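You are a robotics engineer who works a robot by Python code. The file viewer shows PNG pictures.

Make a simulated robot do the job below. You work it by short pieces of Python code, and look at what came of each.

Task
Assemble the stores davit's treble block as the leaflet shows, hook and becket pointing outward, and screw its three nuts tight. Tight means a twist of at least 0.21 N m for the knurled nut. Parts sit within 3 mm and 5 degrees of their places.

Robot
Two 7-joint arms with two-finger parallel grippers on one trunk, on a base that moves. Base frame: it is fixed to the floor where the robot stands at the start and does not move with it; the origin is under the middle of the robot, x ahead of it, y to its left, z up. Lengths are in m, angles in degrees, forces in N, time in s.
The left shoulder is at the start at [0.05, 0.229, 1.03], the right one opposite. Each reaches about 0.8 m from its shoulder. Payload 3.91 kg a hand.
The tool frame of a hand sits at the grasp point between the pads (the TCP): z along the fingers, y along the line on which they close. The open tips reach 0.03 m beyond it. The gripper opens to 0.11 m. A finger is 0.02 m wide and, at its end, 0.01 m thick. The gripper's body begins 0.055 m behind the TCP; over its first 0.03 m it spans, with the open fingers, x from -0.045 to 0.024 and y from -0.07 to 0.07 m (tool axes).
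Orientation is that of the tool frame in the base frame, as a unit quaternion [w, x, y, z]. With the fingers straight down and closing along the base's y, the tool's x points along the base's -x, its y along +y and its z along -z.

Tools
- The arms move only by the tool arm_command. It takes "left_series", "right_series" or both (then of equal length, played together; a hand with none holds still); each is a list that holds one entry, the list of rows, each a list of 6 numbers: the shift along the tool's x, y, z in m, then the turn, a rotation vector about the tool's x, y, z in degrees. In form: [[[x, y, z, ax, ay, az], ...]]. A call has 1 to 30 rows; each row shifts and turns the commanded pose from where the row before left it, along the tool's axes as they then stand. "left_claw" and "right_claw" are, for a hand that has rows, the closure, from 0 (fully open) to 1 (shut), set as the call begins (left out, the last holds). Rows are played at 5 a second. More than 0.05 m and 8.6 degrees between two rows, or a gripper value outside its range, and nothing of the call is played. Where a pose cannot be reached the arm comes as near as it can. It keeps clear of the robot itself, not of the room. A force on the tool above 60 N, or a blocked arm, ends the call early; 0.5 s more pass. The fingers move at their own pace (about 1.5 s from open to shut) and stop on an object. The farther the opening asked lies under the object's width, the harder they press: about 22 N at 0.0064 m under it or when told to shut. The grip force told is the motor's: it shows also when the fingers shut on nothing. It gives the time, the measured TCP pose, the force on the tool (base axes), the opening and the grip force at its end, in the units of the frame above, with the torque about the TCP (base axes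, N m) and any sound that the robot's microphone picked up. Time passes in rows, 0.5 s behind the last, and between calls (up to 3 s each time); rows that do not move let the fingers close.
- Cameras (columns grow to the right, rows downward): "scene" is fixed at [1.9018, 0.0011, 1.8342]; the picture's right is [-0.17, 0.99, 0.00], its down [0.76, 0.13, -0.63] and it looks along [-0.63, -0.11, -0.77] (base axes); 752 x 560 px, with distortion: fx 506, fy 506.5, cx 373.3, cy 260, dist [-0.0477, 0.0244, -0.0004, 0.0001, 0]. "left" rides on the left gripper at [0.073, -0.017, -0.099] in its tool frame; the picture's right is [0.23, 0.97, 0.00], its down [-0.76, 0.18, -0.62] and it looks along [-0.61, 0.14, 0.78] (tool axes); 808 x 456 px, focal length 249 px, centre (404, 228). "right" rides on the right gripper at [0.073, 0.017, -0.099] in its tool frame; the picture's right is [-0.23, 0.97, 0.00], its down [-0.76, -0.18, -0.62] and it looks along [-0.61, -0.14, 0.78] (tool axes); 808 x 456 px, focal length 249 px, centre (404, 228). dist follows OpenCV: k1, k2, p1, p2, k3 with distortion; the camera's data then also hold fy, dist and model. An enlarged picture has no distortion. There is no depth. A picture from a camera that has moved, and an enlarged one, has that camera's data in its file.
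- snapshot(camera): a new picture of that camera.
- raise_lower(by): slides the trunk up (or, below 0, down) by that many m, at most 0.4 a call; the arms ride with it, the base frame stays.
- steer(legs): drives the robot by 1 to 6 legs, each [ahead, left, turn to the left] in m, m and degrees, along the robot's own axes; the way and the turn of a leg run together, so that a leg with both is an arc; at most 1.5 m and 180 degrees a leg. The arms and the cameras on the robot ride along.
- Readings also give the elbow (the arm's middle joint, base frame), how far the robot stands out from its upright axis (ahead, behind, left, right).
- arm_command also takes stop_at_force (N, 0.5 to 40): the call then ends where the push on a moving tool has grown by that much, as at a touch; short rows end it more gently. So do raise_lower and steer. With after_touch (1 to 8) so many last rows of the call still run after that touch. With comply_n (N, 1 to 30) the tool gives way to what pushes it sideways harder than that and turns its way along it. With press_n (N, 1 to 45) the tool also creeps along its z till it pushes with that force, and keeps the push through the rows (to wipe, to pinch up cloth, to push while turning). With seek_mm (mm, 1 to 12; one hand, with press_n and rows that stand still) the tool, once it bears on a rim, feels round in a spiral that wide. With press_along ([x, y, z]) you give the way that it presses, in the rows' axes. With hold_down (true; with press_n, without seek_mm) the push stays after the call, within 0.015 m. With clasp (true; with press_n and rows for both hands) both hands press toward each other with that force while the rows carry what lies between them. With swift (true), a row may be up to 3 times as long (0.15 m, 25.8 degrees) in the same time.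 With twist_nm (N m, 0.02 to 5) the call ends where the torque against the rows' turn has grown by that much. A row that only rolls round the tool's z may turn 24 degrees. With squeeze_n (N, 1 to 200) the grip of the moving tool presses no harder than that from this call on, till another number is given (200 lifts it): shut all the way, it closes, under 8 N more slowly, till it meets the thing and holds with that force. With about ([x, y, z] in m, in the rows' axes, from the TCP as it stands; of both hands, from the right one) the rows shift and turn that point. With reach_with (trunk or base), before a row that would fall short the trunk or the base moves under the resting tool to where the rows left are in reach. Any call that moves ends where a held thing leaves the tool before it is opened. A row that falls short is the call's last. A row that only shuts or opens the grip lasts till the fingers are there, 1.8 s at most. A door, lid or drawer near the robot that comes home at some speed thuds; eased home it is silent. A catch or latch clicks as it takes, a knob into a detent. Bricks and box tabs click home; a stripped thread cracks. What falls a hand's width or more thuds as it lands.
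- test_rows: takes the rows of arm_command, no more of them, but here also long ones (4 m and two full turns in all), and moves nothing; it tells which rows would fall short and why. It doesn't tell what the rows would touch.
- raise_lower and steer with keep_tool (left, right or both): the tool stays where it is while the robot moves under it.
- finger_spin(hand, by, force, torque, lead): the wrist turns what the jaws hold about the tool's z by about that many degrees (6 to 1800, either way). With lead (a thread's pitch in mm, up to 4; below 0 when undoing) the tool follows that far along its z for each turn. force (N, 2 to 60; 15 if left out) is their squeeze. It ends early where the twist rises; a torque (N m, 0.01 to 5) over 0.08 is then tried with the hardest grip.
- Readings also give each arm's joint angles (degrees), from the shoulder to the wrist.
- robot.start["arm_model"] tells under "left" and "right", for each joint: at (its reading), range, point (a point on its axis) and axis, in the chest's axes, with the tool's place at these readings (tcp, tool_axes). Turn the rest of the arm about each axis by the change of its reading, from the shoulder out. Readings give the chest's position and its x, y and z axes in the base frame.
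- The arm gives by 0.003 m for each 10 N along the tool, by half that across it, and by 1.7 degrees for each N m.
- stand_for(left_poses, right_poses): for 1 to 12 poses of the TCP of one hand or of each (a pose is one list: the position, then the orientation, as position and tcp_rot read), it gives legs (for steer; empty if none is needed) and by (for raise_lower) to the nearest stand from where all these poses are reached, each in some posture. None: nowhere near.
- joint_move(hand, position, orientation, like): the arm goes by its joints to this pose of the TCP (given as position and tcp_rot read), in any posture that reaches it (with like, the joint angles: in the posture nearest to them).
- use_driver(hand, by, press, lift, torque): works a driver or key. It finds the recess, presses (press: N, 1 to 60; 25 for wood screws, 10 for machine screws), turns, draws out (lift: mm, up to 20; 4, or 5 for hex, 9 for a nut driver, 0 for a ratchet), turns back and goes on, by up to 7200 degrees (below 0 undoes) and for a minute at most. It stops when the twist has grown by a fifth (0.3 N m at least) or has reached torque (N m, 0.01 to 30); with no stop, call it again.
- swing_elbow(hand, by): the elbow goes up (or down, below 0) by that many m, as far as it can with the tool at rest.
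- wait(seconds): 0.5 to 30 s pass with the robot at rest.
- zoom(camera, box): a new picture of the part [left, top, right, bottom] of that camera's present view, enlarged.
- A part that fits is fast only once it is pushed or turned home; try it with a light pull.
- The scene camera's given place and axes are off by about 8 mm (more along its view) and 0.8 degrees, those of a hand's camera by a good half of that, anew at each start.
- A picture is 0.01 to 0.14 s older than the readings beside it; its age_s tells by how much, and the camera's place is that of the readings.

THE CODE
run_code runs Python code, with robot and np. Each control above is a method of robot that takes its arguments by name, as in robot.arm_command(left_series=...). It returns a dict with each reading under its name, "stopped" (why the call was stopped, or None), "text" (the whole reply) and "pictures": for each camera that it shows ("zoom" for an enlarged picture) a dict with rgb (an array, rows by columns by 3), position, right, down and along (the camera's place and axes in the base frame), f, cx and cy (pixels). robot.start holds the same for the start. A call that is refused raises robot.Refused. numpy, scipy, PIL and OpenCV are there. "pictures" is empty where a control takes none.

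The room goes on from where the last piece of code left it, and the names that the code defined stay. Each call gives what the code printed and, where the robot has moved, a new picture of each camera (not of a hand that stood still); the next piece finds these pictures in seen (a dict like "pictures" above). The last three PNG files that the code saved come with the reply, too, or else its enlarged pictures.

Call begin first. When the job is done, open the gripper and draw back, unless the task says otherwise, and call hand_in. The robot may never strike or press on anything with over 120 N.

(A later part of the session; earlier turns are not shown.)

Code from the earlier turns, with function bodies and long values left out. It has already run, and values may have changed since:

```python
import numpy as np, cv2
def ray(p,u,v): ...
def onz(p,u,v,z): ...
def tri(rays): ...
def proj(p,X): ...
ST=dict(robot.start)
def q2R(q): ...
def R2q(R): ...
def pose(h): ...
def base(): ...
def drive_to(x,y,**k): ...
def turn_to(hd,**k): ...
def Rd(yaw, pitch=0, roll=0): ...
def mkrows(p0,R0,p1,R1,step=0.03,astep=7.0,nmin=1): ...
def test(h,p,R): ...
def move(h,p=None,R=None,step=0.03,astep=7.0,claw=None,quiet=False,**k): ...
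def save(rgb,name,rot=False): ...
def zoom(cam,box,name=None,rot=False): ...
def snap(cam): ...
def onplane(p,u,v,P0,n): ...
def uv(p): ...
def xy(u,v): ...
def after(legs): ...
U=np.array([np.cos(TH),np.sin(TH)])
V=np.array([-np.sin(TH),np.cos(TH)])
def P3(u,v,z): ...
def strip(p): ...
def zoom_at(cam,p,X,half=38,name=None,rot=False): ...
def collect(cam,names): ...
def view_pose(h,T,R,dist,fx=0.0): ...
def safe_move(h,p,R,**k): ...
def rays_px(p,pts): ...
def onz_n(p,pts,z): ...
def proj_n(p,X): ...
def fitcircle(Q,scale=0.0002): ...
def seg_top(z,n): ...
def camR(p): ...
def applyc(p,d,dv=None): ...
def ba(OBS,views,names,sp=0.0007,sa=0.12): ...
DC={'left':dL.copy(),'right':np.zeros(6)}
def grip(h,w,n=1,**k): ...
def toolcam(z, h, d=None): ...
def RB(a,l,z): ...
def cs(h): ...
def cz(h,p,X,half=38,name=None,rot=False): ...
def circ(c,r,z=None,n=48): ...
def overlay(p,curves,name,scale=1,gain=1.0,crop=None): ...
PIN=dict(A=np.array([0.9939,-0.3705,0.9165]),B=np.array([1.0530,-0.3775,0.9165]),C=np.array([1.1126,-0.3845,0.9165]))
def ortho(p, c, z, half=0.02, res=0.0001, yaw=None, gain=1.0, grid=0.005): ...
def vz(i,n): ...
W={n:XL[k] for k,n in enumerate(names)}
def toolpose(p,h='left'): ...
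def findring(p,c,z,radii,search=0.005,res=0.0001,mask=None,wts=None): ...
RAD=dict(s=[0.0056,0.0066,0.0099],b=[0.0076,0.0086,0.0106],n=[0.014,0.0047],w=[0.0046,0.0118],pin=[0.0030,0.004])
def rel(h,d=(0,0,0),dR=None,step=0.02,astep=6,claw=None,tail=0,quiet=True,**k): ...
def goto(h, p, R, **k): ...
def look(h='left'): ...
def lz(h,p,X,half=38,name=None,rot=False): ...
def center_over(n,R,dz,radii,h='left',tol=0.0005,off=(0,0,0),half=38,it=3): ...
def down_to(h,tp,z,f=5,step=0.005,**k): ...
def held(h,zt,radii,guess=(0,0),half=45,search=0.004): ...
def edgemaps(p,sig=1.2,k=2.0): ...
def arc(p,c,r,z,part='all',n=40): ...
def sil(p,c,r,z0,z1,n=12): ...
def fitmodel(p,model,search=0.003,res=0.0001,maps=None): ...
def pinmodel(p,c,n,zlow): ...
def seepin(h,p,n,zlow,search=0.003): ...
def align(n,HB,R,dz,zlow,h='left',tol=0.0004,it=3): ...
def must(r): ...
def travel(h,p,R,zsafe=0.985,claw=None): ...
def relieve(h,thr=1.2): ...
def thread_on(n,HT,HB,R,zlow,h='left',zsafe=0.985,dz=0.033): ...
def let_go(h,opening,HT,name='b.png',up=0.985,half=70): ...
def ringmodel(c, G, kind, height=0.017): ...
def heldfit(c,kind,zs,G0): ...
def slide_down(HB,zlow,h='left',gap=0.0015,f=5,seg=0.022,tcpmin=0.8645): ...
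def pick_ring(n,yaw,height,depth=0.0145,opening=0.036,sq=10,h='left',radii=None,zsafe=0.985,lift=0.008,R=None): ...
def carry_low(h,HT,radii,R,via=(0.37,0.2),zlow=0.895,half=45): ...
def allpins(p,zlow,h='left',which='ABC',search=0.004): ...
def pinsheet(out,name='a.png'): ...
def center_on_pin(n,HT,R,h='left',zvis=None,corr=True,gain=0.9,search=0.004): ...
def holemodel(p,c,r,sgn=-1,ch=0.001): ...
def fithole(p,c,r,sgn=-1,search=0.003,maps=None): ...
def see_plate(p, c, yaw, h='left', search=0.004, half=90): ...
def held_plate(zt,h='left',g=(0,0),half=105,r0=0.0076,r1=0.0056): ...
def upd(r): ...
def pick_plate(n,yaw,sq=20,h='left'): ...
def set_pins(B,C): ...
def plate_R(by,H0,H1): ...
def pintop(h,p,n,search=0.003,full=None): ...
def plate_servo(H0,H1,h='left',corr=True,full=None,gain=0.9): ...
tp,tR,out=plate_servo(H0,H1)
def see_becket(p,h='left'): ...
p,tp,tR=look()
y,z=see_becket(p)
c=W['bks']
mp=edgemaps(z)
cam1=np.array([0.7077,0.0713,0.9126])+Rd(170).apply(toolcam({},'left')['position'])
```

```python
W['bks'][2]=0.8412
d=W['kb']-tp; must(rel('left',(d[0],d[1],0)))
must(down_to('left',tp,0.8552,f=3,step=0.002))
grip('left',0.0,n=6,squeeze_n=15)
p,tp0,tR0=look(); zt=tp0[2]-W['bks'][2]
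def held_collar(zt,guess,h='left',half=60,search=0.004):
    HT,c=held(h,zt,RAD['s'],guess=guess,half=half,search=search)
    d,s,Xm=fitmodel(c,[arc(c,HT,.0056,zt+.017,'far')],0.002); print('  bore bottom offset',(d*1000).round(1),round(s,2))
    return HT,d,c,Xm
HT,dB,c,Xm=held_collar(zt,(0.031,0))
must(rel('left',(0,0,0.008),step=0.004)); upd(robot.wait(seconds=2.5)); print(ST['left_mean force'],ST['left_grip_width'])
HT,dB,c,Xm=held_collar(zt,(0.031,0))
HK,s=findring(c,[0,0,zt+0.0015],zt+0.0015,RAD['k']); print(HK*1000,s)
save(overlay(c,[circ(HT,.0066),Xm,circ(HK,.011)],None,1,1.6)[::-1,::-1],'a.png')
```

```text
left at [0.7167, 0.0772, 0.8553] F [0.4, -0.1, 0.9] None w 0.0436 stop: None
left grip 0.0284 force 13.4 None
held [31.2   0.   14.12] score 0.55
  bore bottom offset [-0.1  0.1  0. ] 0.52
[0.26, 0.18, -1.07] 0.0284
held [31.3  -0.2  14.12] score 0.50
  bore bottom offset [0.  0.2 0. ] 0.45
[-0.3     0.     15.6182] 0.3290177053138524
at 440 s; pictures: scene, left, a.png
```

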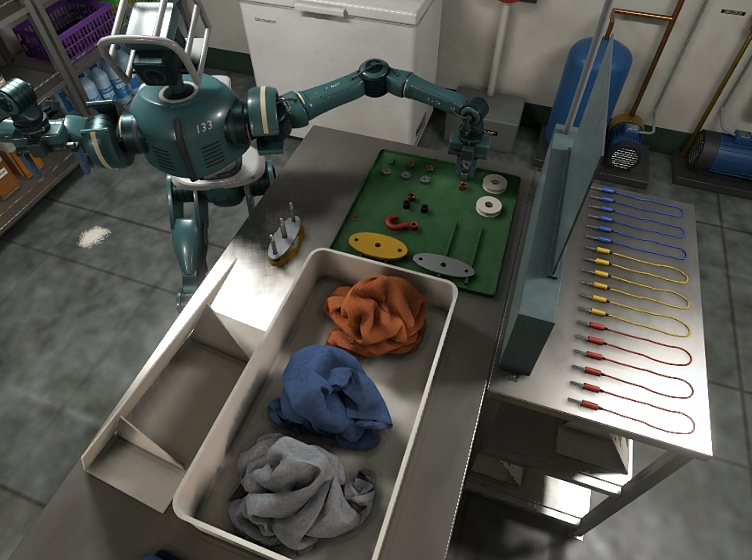

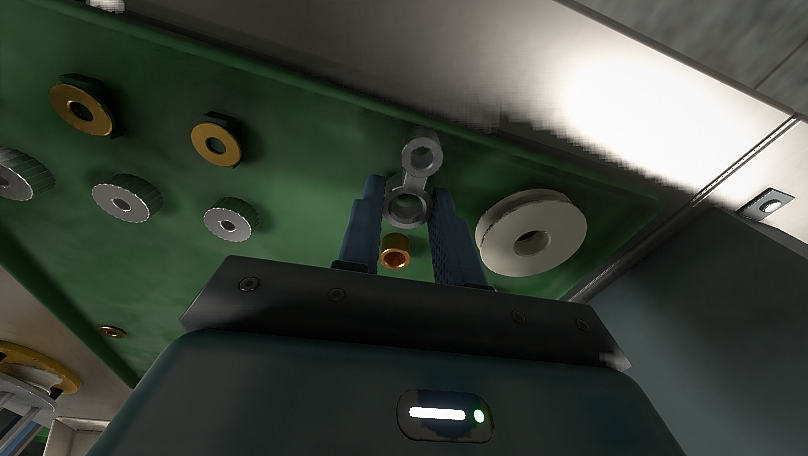

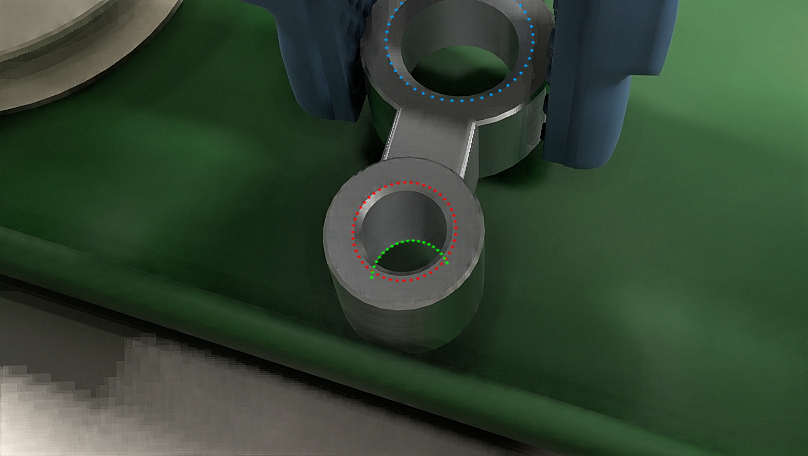

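```python
must(rel('left',(0,0,0.033),step=0.01))
must(safe_move('left',P3(0.2,0.46,0.897),Rd(290),step=0.02,astep=5))
must(safe_move('left',P3(0.28,0.40,0.897),Rd(230),step=0.02,astep=5))
r=turn_to(45,keep_tool='left'); print(uv(base()),uv(ST['left_position']),ST['left_joint angles'])
must(safe_move('left',P3(0.33,0.22,0.897),Rd(172),step=0.02,astep=5))
HT,dB,c,Xm=held_collar(zt,(0.031,0)); HB=HT+[0,0,0.018]
R=Rd(171.9+np.degrees(np.arctan2(HT[1]-HK[1],HT[0]-HK[0])))
must(rel('left',(0,0,0.07),step=0.015))
e=(PIN['C']-PIN['B'])/0.06
must(safe_move('left',PIN['A']-R.apply(HB)+[0,0,0.018]-e*0.022,R,step=0.02))
p,tp,tR=look(); out=allpins(p,0.87); pinsheet(out); print(ST['left_joint angles'])
```

```text
left at [ 0.7993 -0.0103  0.8973] err mm [2.5 3.4 0.3] ang 0.2 F [-0.1, 0.2, -1.5] w 0.0284 stop: None
left at [ 0.8651 -0.0876  0.8945] err mm [-0.1 -0.9 -2.5] ang 0.2 F [-0.2, -0.1, -0.5] w 0.0284 stop: None
turn [ 0.8084 -0.688  44.9   ] None
[ 0.3285 -0.202 ] [0.2805 0.4001] [77.4, 64.3, -63.5, 93.1, -95.1, 105.5, 31.7]
left at [ 0.882  -0.2756  0.8959] err mm [-1.2 -3.  -1.1] ang 0.3 F [-0.1, 0.4, -1.2] w 0.0284 stop: None
held [31.4  -0.2  14.12] score 0.53
  bore bottom offset [-0.3  0.1  0. ] 0.61
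!! heard: thud
left at [ 0.9298 -0.3482  0.9661] err mm [-10.4  15.2  -0.5] ang 0.5 F [0.1, -0.1, 0.9] w 0.0055 stop: stopped in row 6 (left hand): the held thing left the tool; the commanded pose is now the measured one
Traceback (most recent call last):
  File "code73", line 11, in <module>
    must(safe_move('left',PIN['A']-R.apply(HB)+[0,0,0.018]-e*0.022,R,step=0.02))
    ~~~~^^^^^^^^^^^^^^^^^^^^^^^^^^^^^^^^^^^^^^^^^^^^^^^^^^^^^^^^^^^^^^^^^^^^^^^^
  File "code39", line 5, in must
    if r is None or r['stopped']: raise Exception('stopped: %s'%(None if r is None else r['stopped']))
                                  ^^^^^^^^^^^^^^^^^^^^^^^^^^^^^^^^^^^^^^^^^^^^^^^^^^^^^^^^^^^^^^^^^^^^
Exception: stopped: stopped in row 6 (left hand): the held thing left the tool; the commanded pose is now the measured one
at 458 s; pictures: scene, right, left, 884_zoom.png
```

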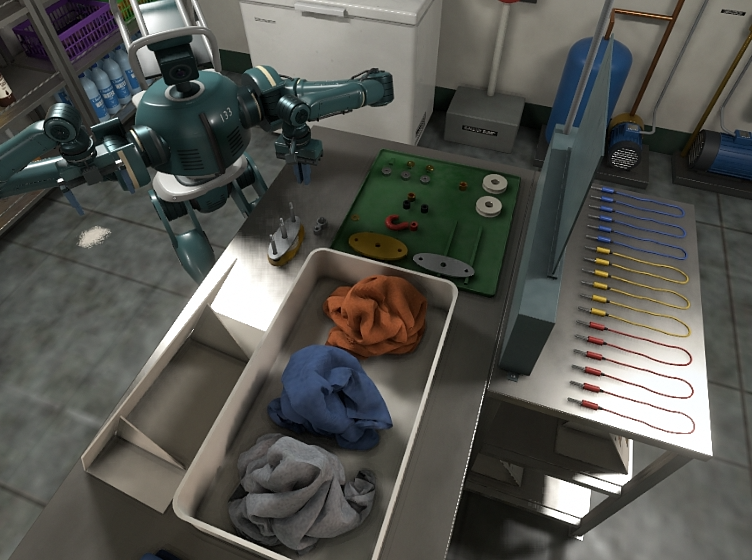

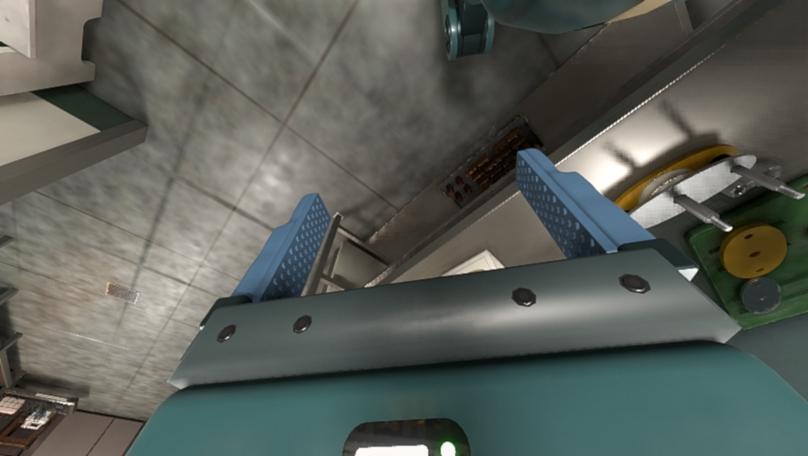

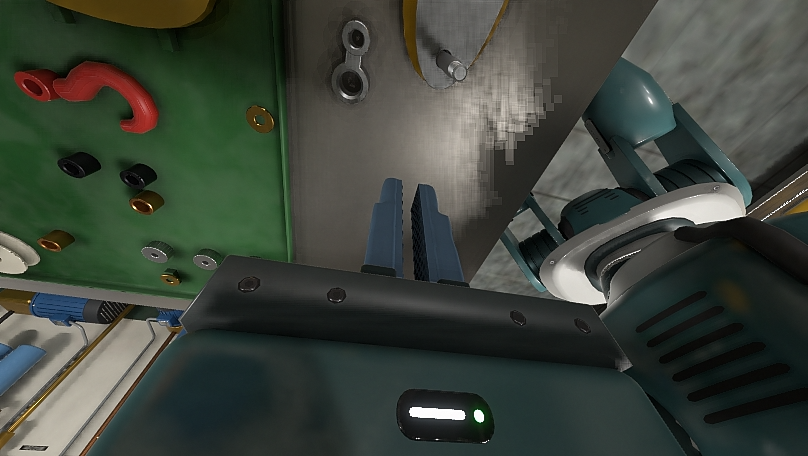

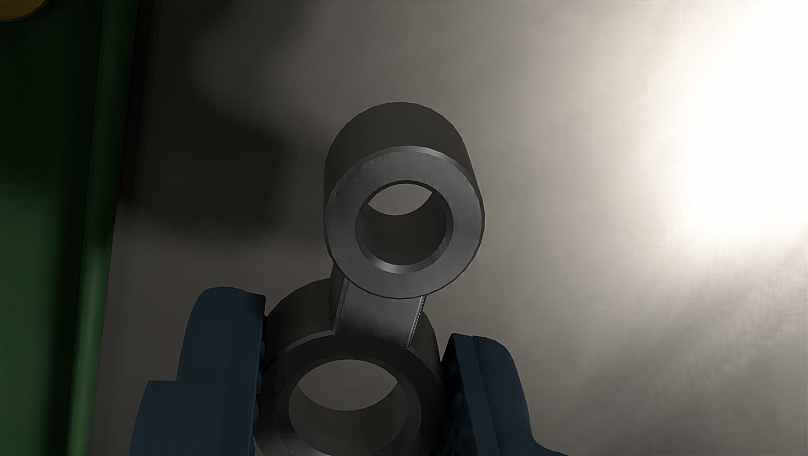

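```python
print(ST['text'])
L=applyc(seen['left'],DC['left'])
print('ring',uv(onz(L,349,85,0.836)),'collar',uv(onz(L,356,36,0.838)),'hand',uv(ST['left_position']))
grip('left',0.044)
must(safe_move('left',P3(0.44,0.215,0.97),Rd(172)))
p,tp,tR=look(); out=allpins(p,0.87)
z=lz('left',p,P3(0.45,0.215,0.838),45,'a.png',True)
zs=zoom('scene',[265,195,345,270],'b.png')
```

```text
clock: 457.8
left_position: [0.9298, -0.3482, 0.9661]
left_tcp_rot: [-0.001, 0.998, -0.07, -0.002]
left_wrist_force: [0.1, -0.1, 0.9]
left_ft_torque: [0.0, 0.0, 0.02]
left_grip_width: 0.0055
left_grip_force: 0.1
left_joint angles: [102.6, 47.0, -76.1, 125.7, -69.1, 103.4, 29.0]
left_elbow: [0.6846, -0.1881, 1.0796]
right_position: [1.1578, -0.7577, 1.0541]
right_tcp_rot: [0.001, -0.384, 0.923, 0.0]
right_wrist_force: [0.6, 0.7, 0.2]
right_ft_torque: [-0.01, -0.03, 0.02]
right_grip_width: 0.11
right_grip_force: 0.0
right_joint angles: [167.5, 78.6, -113.1, 135.1, -39.5, 115.1, -114.8]
right_elbow: [1.2408, -1.0121, 1.1012]
left joints allow a turn about the tool's z of: [200.0, -150.0]
trunk travel left (down, up): [-0.247, 0.256]
robot x, y, heading: [0.8083, -0.688, 44.9]
stands out: [0.41, 0.295, 0.507, 0.594]
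chest position: [0.8102, -0.6918, 1.0269]
chest axes: [[0.7057, 0.7086, 0.0], [-0.7086, 0.7057, -0.0002], [-0.0001, 0.0002, 1.0]]
heard: thud
stopped in row 6 (left hand): the held thing left the tool; the commanded pose is now the measured one
ring [0.4203 0.2078] collar [0.4535 0.2063] hand [0.389  0.1537]
left grip 0.0435 force 0.0 None
left at [ 0.991  -0.2966  0.9691] err mm [ 0.4  0.1 -0.9] ang 0.2 F [-0.6, 0.2, 0.6] w 0.0435 stop: None
A (np.float64(513.0), np.float64(182.0)) [ 0.4 -0.1  0. ] score 0.65
B (np.float64(566.0), np.float64(87.0)) [ 0.1 -0.2  0. ] score 0.65
at 460 s; pictures: scene, left, a.png, b.png
```

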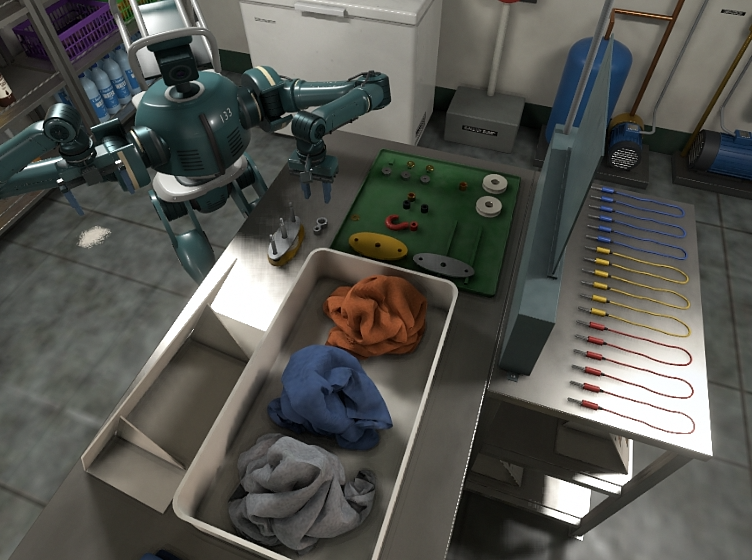

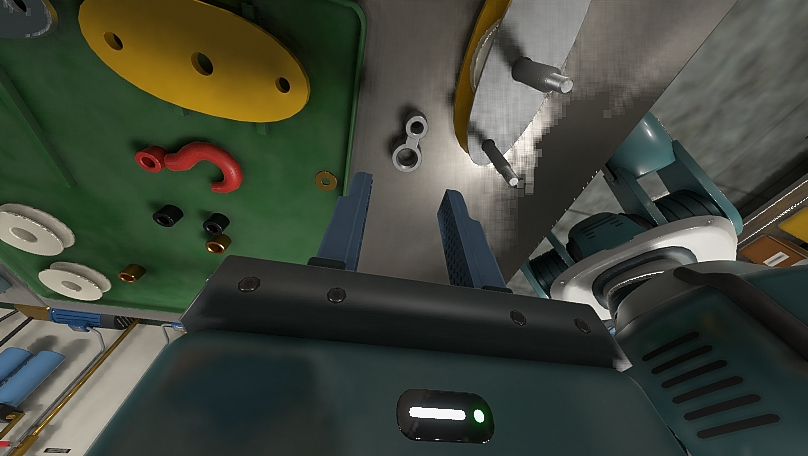

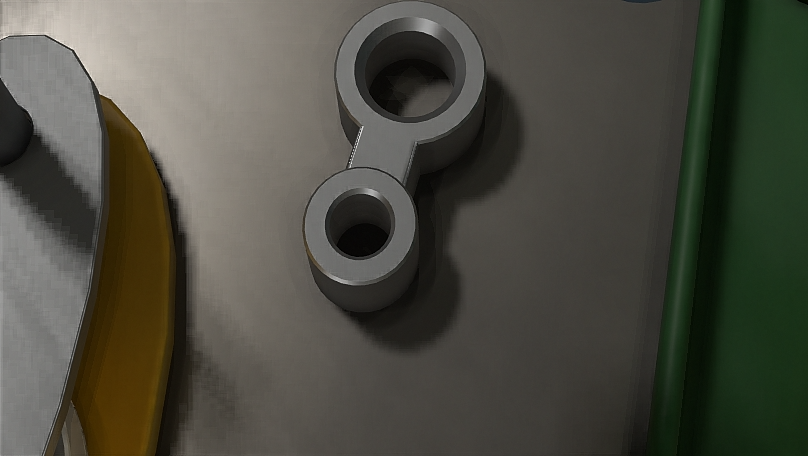

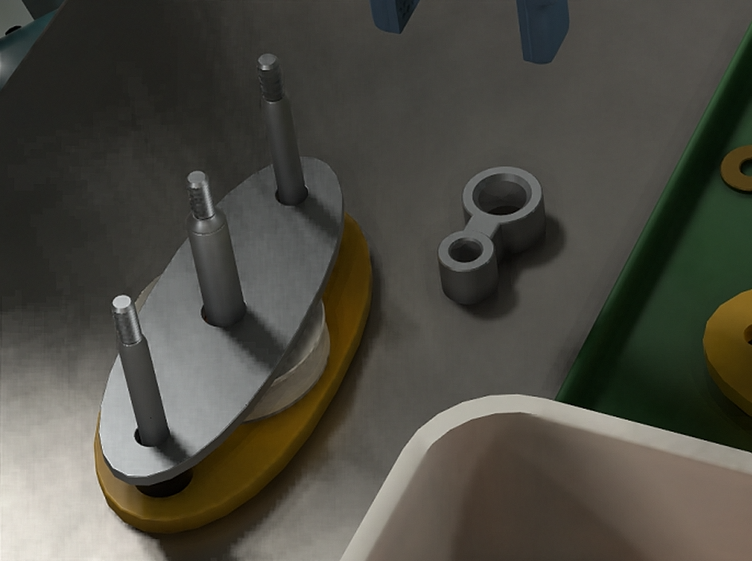

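```python
zt_tab=0.8377
W['kb']=onz(z,807-410,455-68,zt_tab-0.0015); W['bks']=onz(z,807-360,455-223,zt_tab)
def see_becket(p,h='left'):
    z=lz(h,p,0.5*(W['kb']+W['bks']),55)
    Xs,s1=findring(z,W['bks'],W['bks'][2],RAD['s'],0.004); Xb,s0=findring(z,W['kb']+[1,1,0]*(Xs-W['bks']),W['kb'][2],RAD['k'],0.003)
    d=Xb-Xs; y=np.degrees(np.arctan2(d[1],d[0]))%360; print('becket',Xb*1000,Xs*1000,'yaw %.2f dist %.2f scores %.2f %.2f'%(y,np.linalg.norm(d)*1000,s0,s1))
    W['kb'],W['bks']=Xb,Xs; return y,z
y,z=see_becket(p); R=Rd(y); print('pin A in tool frame',R.inv().apply(PIN['A']-W['kb']))
must(rel('left',[1,1,0]*(W['kb']-tp),R*tR.inv()))
for dz in (0.075,0.047,0.035):
    p,tp,tR=look(); y,z=see_becket(p); R=Rd(y)
    must(rel('left',W['kb']+[0,0,dz]-tp,R*tR.inv(),step=0.005,stop_at_force=3))
p,tp,tR=look(); y,z=see_becket(p); d=W['kb']-tp; must(rel('left',(d[0],d[1],0)))
r=down_to('left',tp,0.847,f=3,step=0.001)
p,tp,tR=look(); print('touch',tp,ST['left_position'],ST['left_mean force'])
```

```text
becket [ 969.9871 -299.8696  836.2   ] [1000.526  -306.1999  837.7   ] yaw 168.29 dist 31.22 scores 0.57 0.73
pin A in tool frame [ 0.037   0.0649 -0.0803]
becket [ 970.1871 -300.5696  836.2   ] [1000.726  -306.8999  837.7   ] yaw 168.29 dist 31.22 scores 0.62 0.78
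becket [ 970.0871 -298.9696  836.2   ] [1000.226  -305.2999  837.7   ] yaw 168.14 dist 30.83 scores 0.46 0.65
becket [ 970.4871 -299.9696  836.2   ] [1001.126  -306.0999  837.7   ] yaw 168.69 dist 31.28 scores 0.37 0.57
becket [ 969.6871 -299.0696  836.2   ] [1000.026  -305.3999  837.7   ] yaw 168.21 dist 31.03 scores 0.37 0.55
left at [0.9693, -0.2996, 0.85] F [-0.6, -0.5, 0.8] None w 0.0435 stop: stopped in row 24 (left hand): the force on the tool changed by as much as was asked; the commanded pose now lies on the row's line, as far along as the tool got
touch [ 0.9698 -0.3003  0.8502] [0.9698, -0.3011, 0.8501] [0.11, 0.52, 0.25]
at 475 s; pictures: scene, left, 907_zoom.png, 911_zoom.png, 915_zoom.png
```

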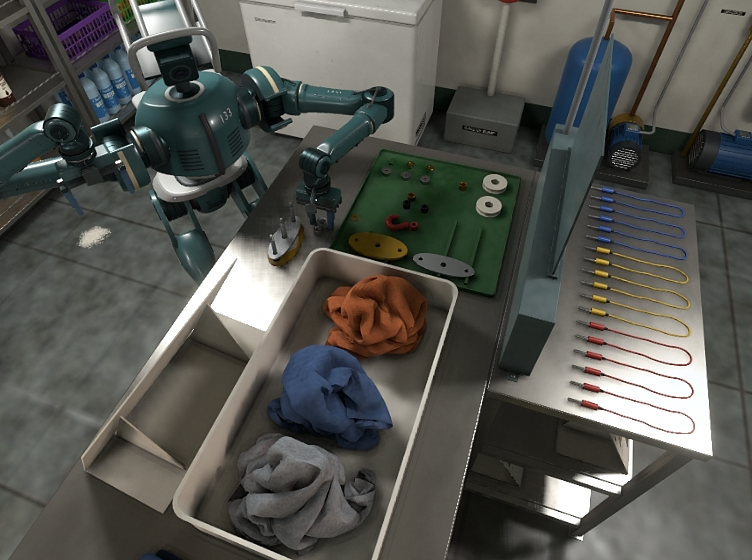

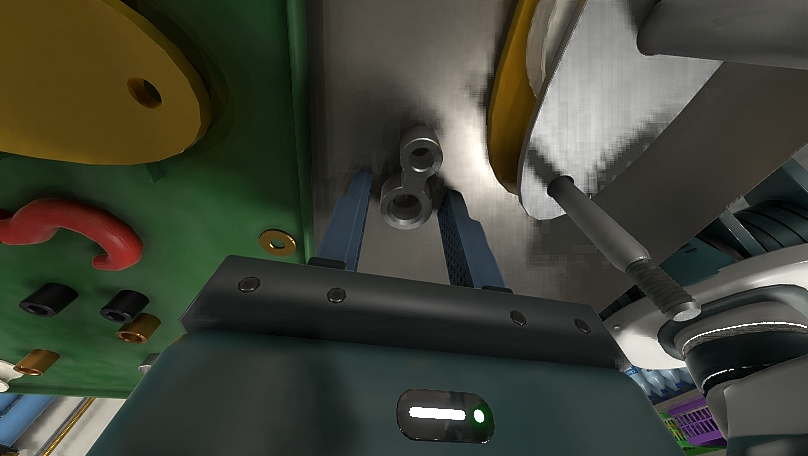

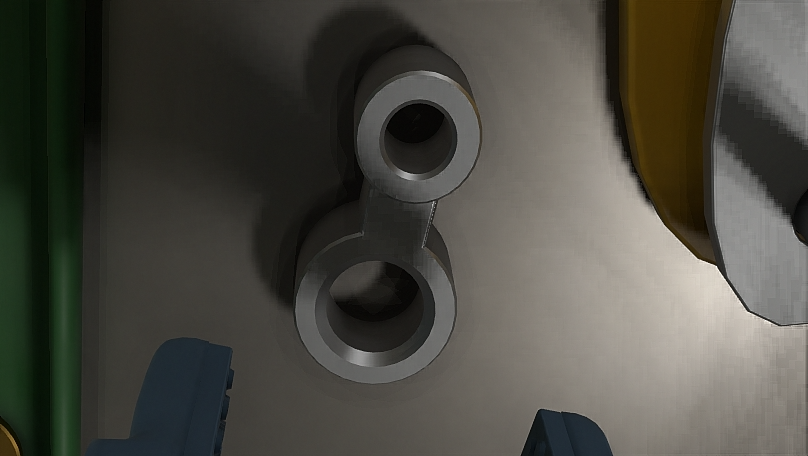

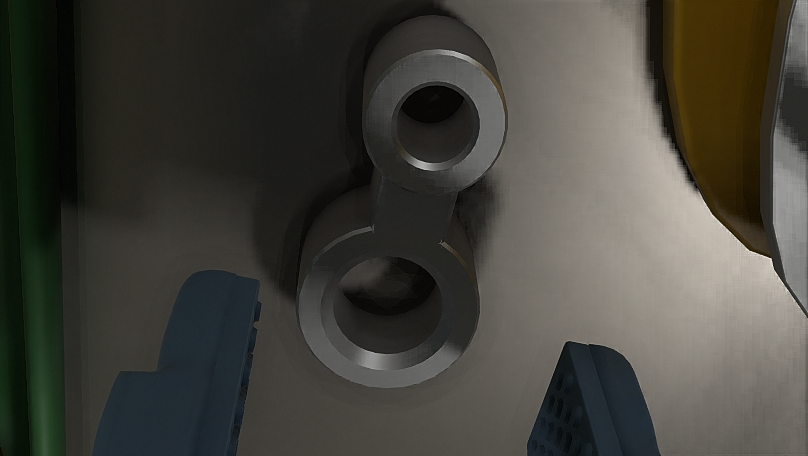

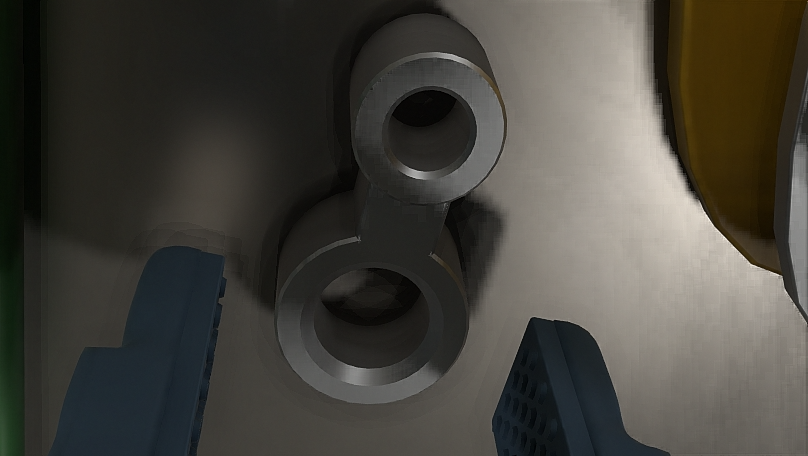

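```python
rel('left',(0,0,0.0008))
grip('left',0.0,n=6,squeeze_n=200)
p,tp0,tR0=look(); zt=tp0[2]-zt_tab
HT,dB,c,Xm=held_collar(zt,(0.031,0))
must(rel('left',(0,0,0.005),step=0.003))
U3=np.r_[U,0];V3=np.r_[V,0]
must(rel('left',-0.05*U3,step=0.01))
for i in range(4):
    for d in (-0.07*U3-0.06*V3,np.array([0,0,0.012]),0.07*U3+0.06*V3,np.array([0,0,-0.012])):
        r=rel('left',d,step=0.02); print(r['left_grip_width'],r['left_grip_force'],end=' | '); must(r)
    HT,dB,c,Xm=held_collar(zt,(0.031,0))
save(overlay(c,[circ(HT,.0066),Xm],None,1,1.6)[::-1,::-1],'a.png')
```

```text
left grip 0.0284 force 22.5 None
held [32.   -0.4  13.79] score 0.44
  bore bottom offset [-0.3  0.   0. ] 0.54
!! left hand out of reach, approached as far as the arm can: row 5 (row 5: joint 4 at its end (1 is at the shoulder); short by 0.003 m and 0.0 degrees)
left at [0.8435, -0.3372, 0.8584] F [-0.5, -0.6, -0.8] None w 0.0284 stop: left hand out of reach, approached as far as the arm can: row 5 (row 5: joint 4 at its end (1 is at the shoulder); short
0.0284 21.6 | Traceback (most recent call last):
  File "code76", line 11, in <module>
    r=rel('left',d,step=0.02); print(r['left_grip_width'],r['left_grip_force'],end=' | '); must(r)
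                                                                                           ~~~~^^^
  File "code39", line 5, in must
    if r is None or r['stopped']: raise Exception('stopped: %s'%(None if r is None else r['stopped']))
                                  ^^^^^^^^^^^^^^^^^^^^^^^^^^^^^^^^^^^^^^^^^^^^^^^^^^^^^^^^^^^^^^^^^^^^
Exception: stopped: left hand out of reach, approached as far as the arm can: row 5 (row 5: joint 4 at its end (1 is at the shoulder); short
at 482 s; pictures: scene, left, 927_zoom.png
```

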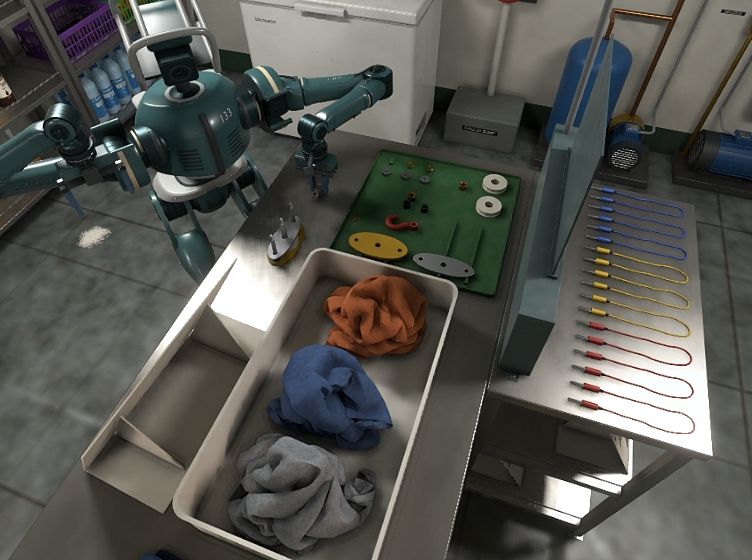

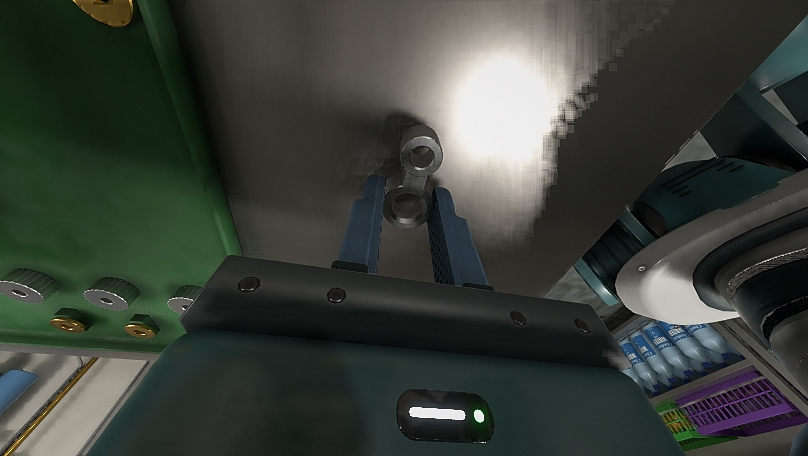

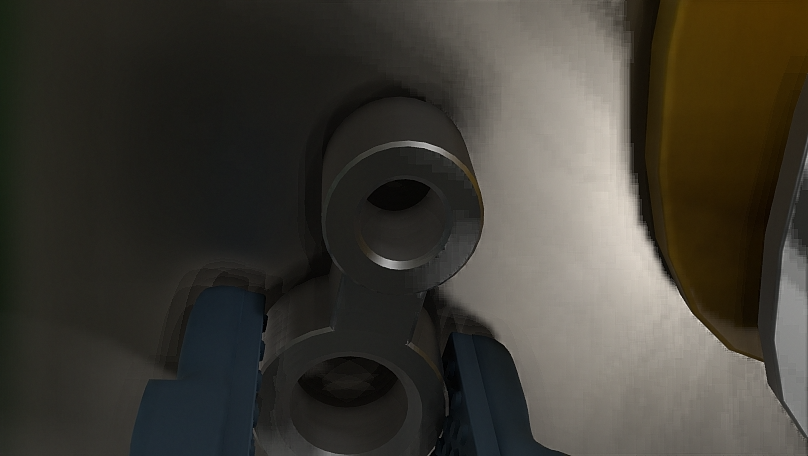

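```python
must(safe_move('left',P3(0.37,0.205,0.858),R,step=0.02))
for i in range(5):
    for d in (-0.06*U3,np.array([0,0,0.012]),0.06*U3-0.05*V3,np.array([0,0,-0.012]),0.05*V3):
        r=rel('left',d,step=0.02); print(r['left_grip_width'],end=' '); must(r)
    HT,dB,c,Xm=held_collar(zt,(0.031,0))
save(overlay(c,[circ(HT,.0066),Xm],None,1,1.6)[::-1,::-1],'a.png')
```

```text
left at [ 0.92   -0.2935  0.8572] err mm [ 0.   0.9 -0.8] ang 0.3 F [-1.0, 0.0, -0.5] w 0.0284 stop: None
0.0284 0.0284 0.0284 0.0284 0.0284 held [32.   -0.5  13.79] score 0.43
  bore bottom offset [-0.2  0.4  0. ] 0.5
0.0284 0.0284 0.0284 0.0284 0.0284 held [32.   -0.4  13.79] score 0.41
  bore bottom offset [-0.2 -0.1  0. ] 0.54
0.0284 0.0284 0.0284 0.0284 0.0284 held [32.   -0.4  13.79] score 0.42
  bore bottom offset [-0.2 -0.1  0. ] 0.47
0.0284 0.0284 0.0284 0.0284 0.0284 held [32.   -0.5  13.79] score 0.43
  bore bottom offset [-0.2  0.1  0. ] 0.51
0.0284 0.0284 0.0284 0.0284 0.0284 held [32.   -0.4  13.79] score 0.42
  bore bottom offset [-0.2 -0.1  0. ] 0.47
at 509 s; pictures: scene, left, a.png
```

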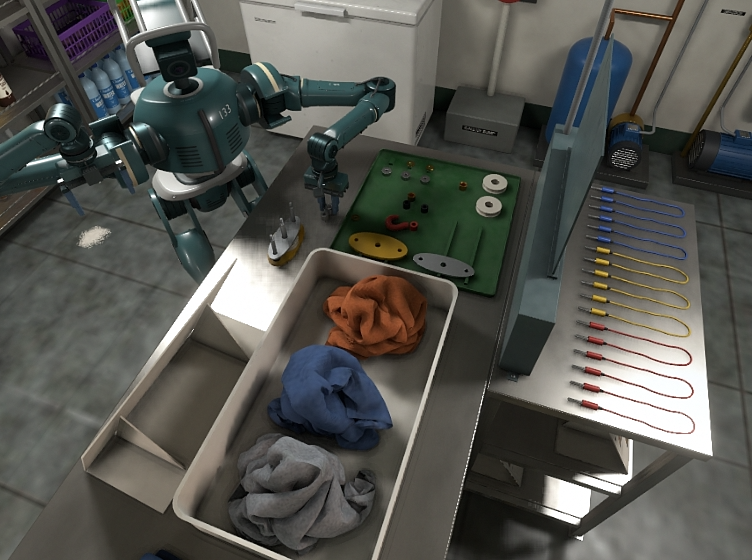

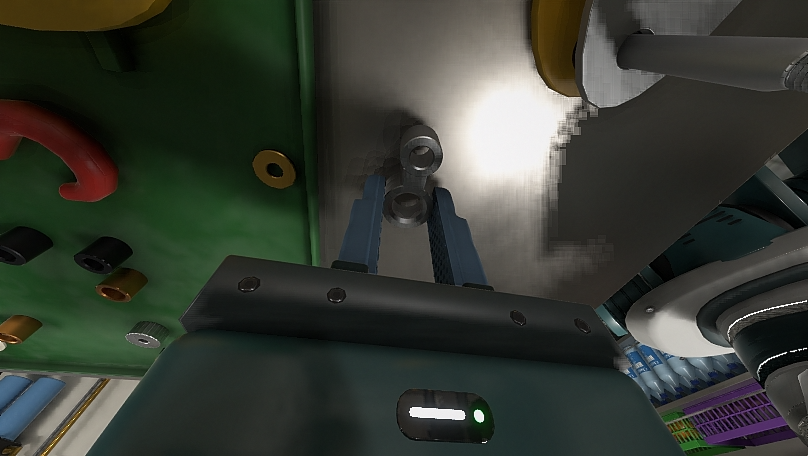

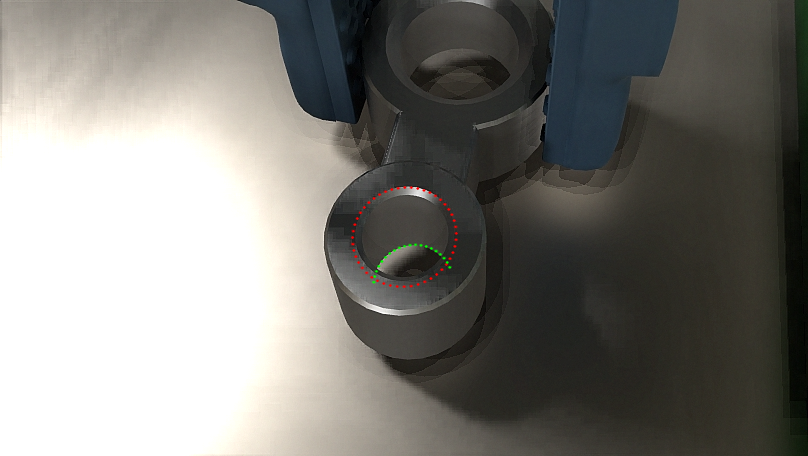

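```python
HB=HT+[0,0,0.018]
HK,s=findring(c,[0.001,0,zt+0.0015],zt+0.0015,RAD['k']); print(HK*1000,s)
e=(PIN['C']-PIN['B'])/0.06; by=np.degrees(np.arctan2(e[1],e[0]))
R=Rd(by+180+np.degrees(np.arctan2(HT[1]-HK[1],HT[0]-HK[0]))); print(R.apply(HT-HK),e)
q=PIN['A']-R.apply(HB)-e*0.043
must(safe_move('left',[q[0],q[1],0.862],R,step=0.015))
must(rel('left',(0,0,q[2]+0.010-pose('left')[0][2]),step=0.01))
HT2,dB,c,Xm=held_collar(zt,(0.031,0))
must(rel('left',e*0.021,step=0.007))
p,tp,tR=look(); out=allpins(p,0.87); pinsheet(out); print(ST['left_joint angles'],(PIN['A']-(tp+tR.apply(HB)))*1000)
```

```text
[ 0.3    -0.1    15.2882] 0.3321729570018743
[ 0.0314 -0.0045  0.0015] [ 0.9901 -0.1407  0.    ]
left at [ 0.92   -0.3601  0.8634] err mm [1.2 0.4 1.4] ang 0.3 F [0.2, -0.4, -1.4] w 0.0284 stop: None
held [32.   -0.5  13.79] score 0.50
  bore bottom offset [-0.1  0.1  0. ] 0.6
A (np.float64(428.0), np.float64(98.0)) [-0.5  0.   0. ] score 0.57
[100.3, 44.0, -76.4, 126.6, -71.3, 101.6, 31.8] [20.6887 -2.5908 -9.285 ]
at 515 s; pictures: scene, left, a.png
```

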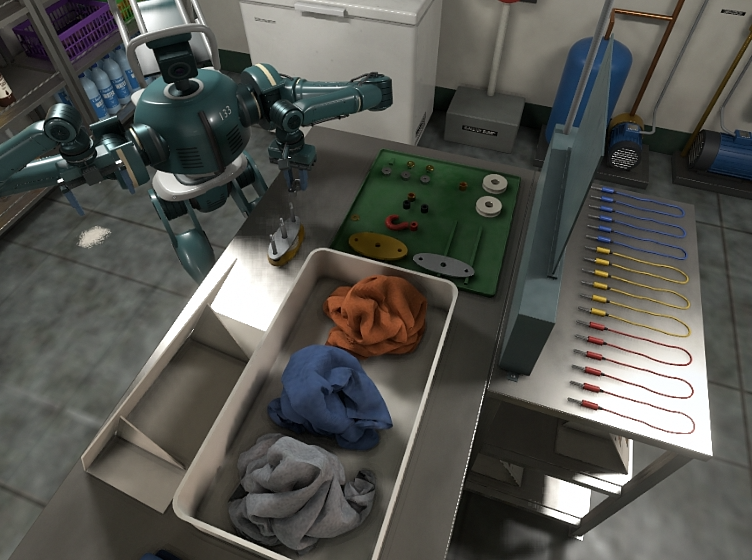

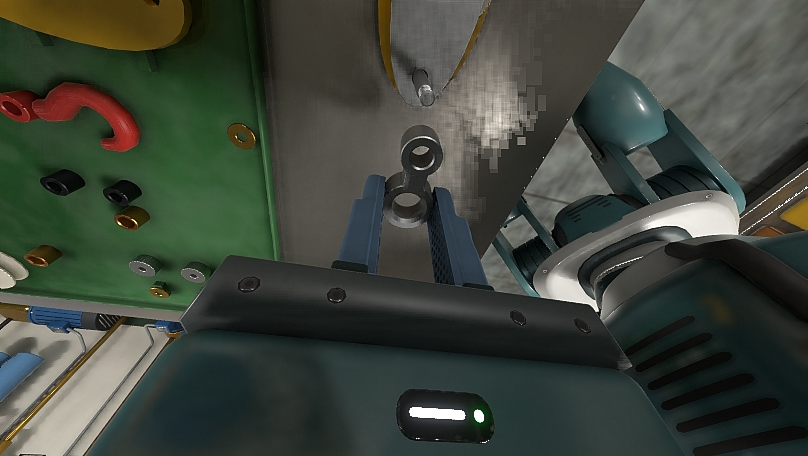

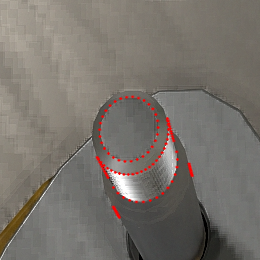

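```python
PIN['A']=out['A'][0]
d=PIN['A']-(tp+R.apply(HB)); must(rel('left',(d[0],d[1],0),R*tR.inv(),step=0.007))
must(rel('left',(0,0,d[2]-0.016),step=0.003,stop_at_force=3,quiet=False))
def center_top(n,HT,R,h='left',corr=True,gain=0.9):
    p,tp,tR=look(h); X,s,z,Xm=pintop(h,p,n); d=X-(tp+tR.apply(HT)); print('pin - bore',(d*1000).round(2),'score %.2f'%s,'ang',np.degrees((tR*R.inv()).as_rotvec()).round(2),ST[h+'_mean force'])
    im=overlay(z,[Xm],None,1,1.6,(254,60,554,380))[::-1,::-1]
    if s<0.3: save(im,'a.png'); raise Exception('weak fit')
    PIN[n]=X
    if corr: must(rel(h,(d[0]*gain,d[1]*gain,0),R*tR.inv()))
    return tp,tR,im
tp,tR,im=center_top('A',HT,R); save(im,'a.png')
ok=slide_down(HB,0.850,gap=0.001,seg=0.018)
p,tp,tR=look(); print(ok,tp+tR.apply(HB),ST['left_mean force'],np.degrees((tR*R.inv()).as_rotvec()))
zs=zoom('scene',[260,200,330,270],'b.png')
```

```text
left at [0.9614, -0.3675, 0.9321] F [0.1, 0.3, -1.7] None w 0.0284 stop: None
pin - bore [ 0.24  0.07 -2.04] score 0.57 ang [ 0.35 -0.07  0.01] [-0.28, 0.27, -1.17]
left at [0.9619, -0.366, 0.9141] F [0.7, 0.3, -1.0] [1.31, 0.44, -0.84] w 0.0284 stop: None
left at [0.9615, -0.3669, 0.8958] F [2.1, -1.3, 0.1] [2.11, -1.44, -0.3] w 0.0284 stop: None
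relieve [ 2.25 -0.87  0.  ] [ 0.405  -0.1566  0.    ]
left at [0.9611, -0.3669, 0.8839] F [0.2, 0.6, -1.3] [0.17, -0.48, -0.97] w 0.0284 stop: None
True [ 0.9935 -0.3711  0.8526] [0.12, 0.02, -0.89] [-0.2675  0.2625  0.1246]
at 527 s; pictures: scene, left, a.png, b.png
```

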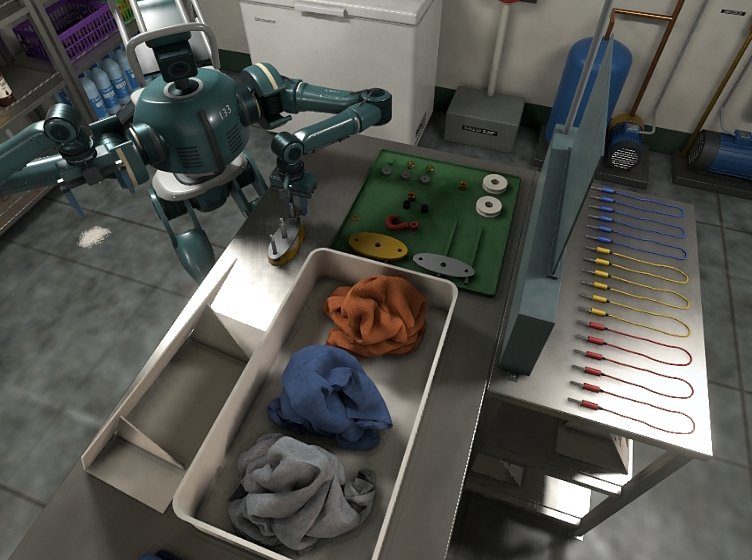

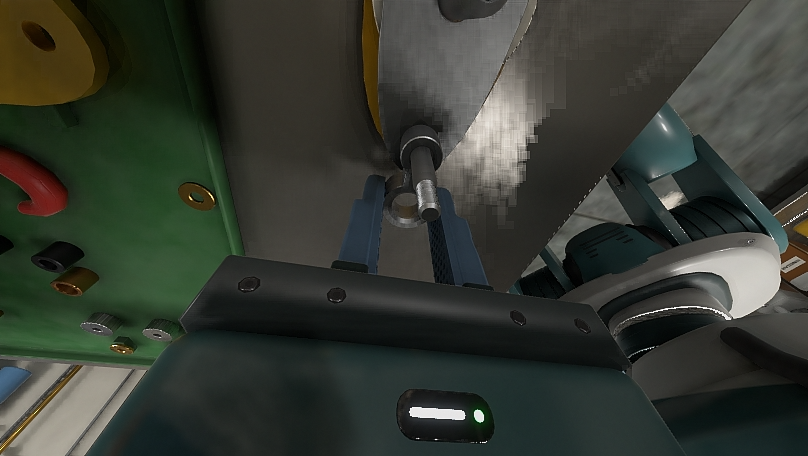

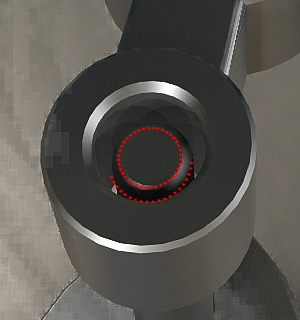

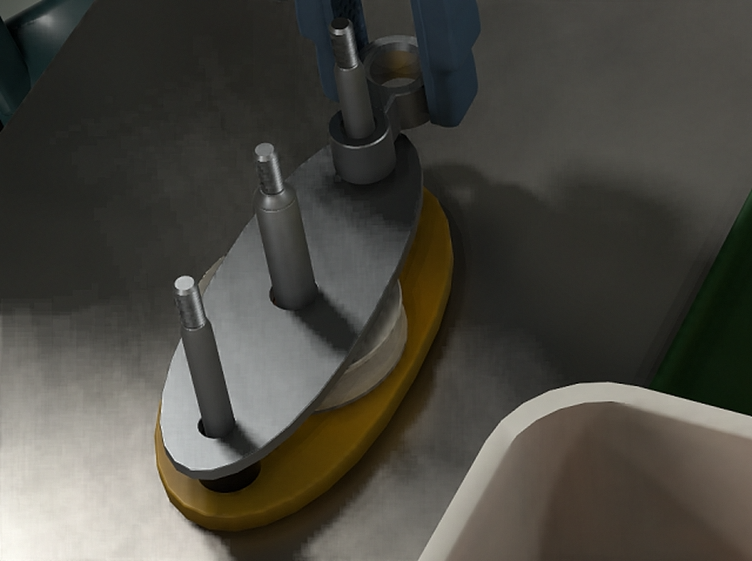

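```python
r=rel('left',(0,0,-0.006),step=0.001,stop_at_force=2.5,quiet=False)
p,tp,tR=look(); print('seat',tp+tR.apply(HB),ST['left_mean force'])
grip('left',0.046)
must(rel('left',(0,0,0.085),step=0.02,stop_at_force=8))
p,tp,tR=look(); z=lz('left',p,PIN['A']+[-0.01,0,-0.05],70)
im1=ortho(z,PIN['A']-e*0.012,0.868,(0.025,0.04),0.0002,yaw=by+180,gain=1.6)
must(safe_move('left',P3(0.356,0.43,0.95),Rd(260),claw=1-0.06/0.11))
must(safe_move('left',P3(0.356,0.43,0.905),Rd(260)))
p,tp,tR=look(); z=lz('left',p,P3(0.358,0.415,0.835),70,'b.png',True); print(ST['left_joint angles'])
im2=ortho(z,P3(0.356,0.42,0),0.8415,(0.04,0.06),0.0002,yaw=80)
save(np.hstack([np.vstack([im1,np.zeros((im2.shape[0]-im1.shape[0],im1.shape[1],3),np.uint8)]),im2]),'a.png')
```

```text
left at [0.9623, -0.3675, 0.8826] F [0.7, -0.1, 0.5] None w 0.0284 stop: stopped in row 4 (left hand): the force on the tool changed by as much as was asked; the commanded pose now lies on the row's line, as far along as the tool got
seat [ 0.993  -0.3708  0.8516] [1.37, -0.55, -0.1]
left grip 0.046 force 0.2 None
left at [ 0.9454 -0.0697  0.9496] err mm [ 0.1  0.7 -0.4] ang 0.1 F [0.1, -0.4, 0.6] w 0.0602 stop: None
left at [ 0.949  -0.0693  0.9049] err mm [ 3.7  1.1 -0.1] ang 0.4 F [0.2, 0.6, -0.3] w 0.0602 stop: None
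[94.1, 50.7, -85.3, 77.1, -89.6, 98.1, 61.4]
at 538 s; pictures: scene, left, b.png, a.png
```

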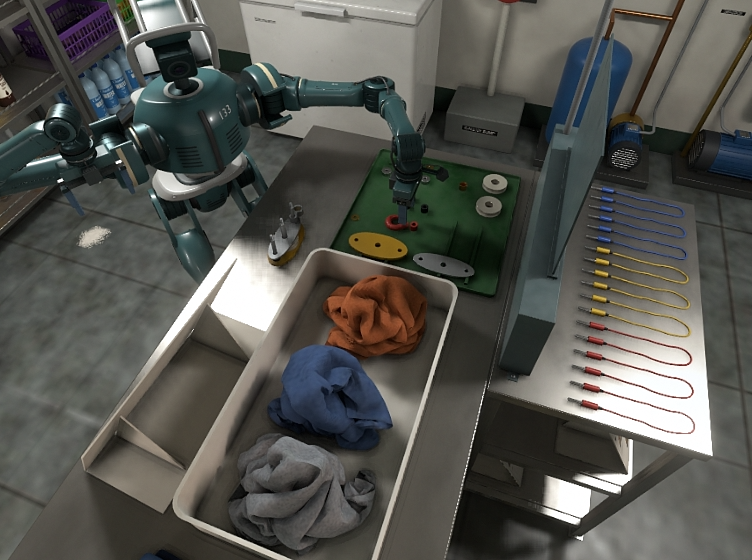

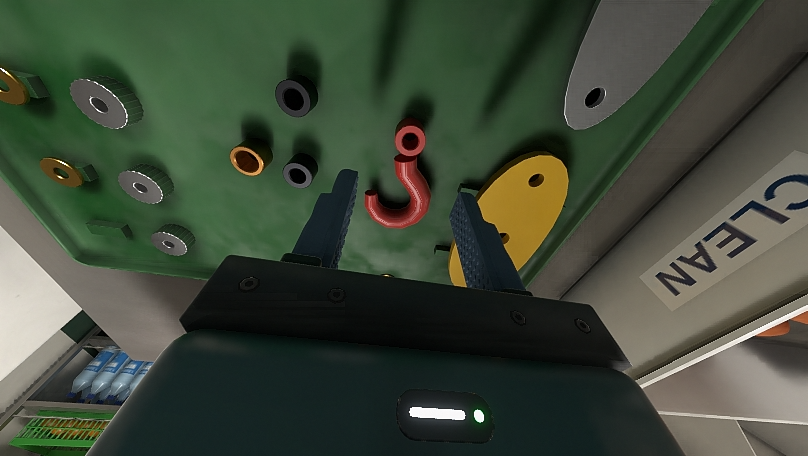

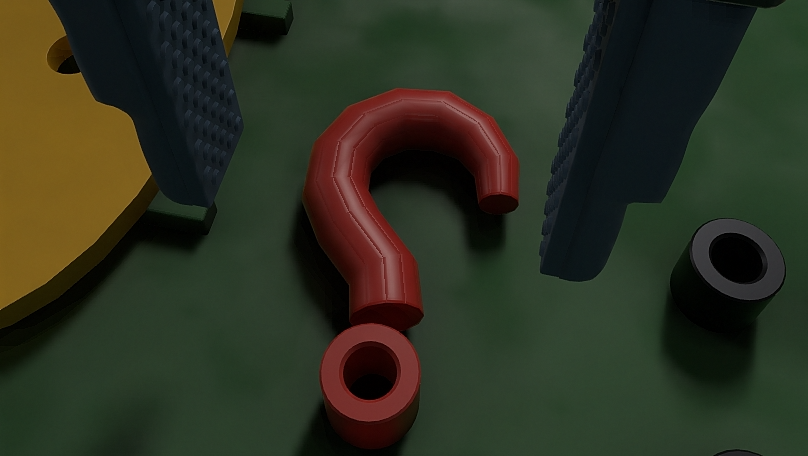

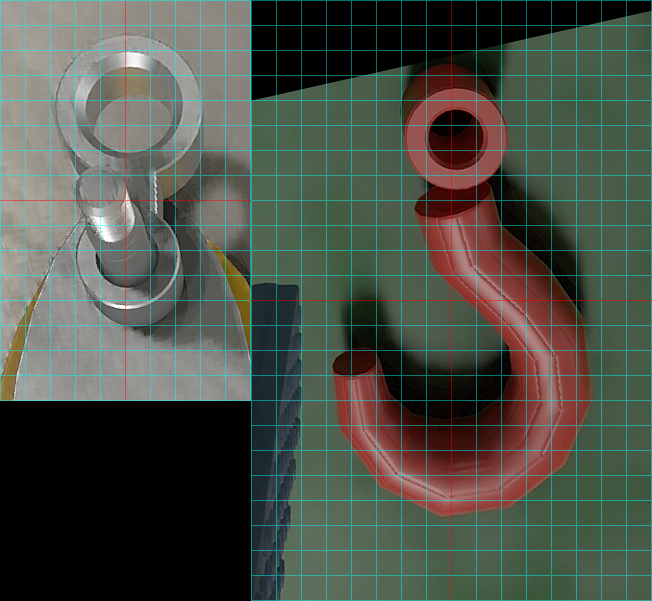

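```python
zH1=z
X,s=findring(z,P3(0.357,0.4525,0.8415),0.8415,RAD['s']); print(X,s); W['hk']=X
for y in (170,80): must(safe_move('left',W['hk']+[0,0,0.062],Rd(y),claw=1-0.036/0.11))
p,tp,tR=look(); z=lz('left',p,W['hk']-0.035*V3,75); X2,s=findring(z,W['hk'],0.8415,RAD['s']); print(X2,s)
ims=[]
for zz,XX in ((zH1,X),(z,X2)):
    im=ortho(zz,XX-0.035*V3,0.8325,(0.035,0.05),0.00015,yaw=80,gain=1.5); ims.append(im)
save(np.hstack(ims),'a.png'); W['hk']=X2
```

```text
[ 0.9502 -0.0486  0.8415] 0.8033358604341905
left at [ 0.9454 -0.0485  0.9054] err mm [-4.8  0.1  1.9] ang 0.3 F [0.2, -0.5, 0.3] w 0.0362 stop: None
left at [ 0.9511 -0.0494  0.9032] err mm [ 0.9 -0.8 -0.3] ang 0.4 F [-0.6, 0.1, -0.1] w 0.0362 stop: None
[ 0.9497 -0.0502  0.8415] 0.7340951768992852
at 545 s; pictures: scene, left, a.png
```

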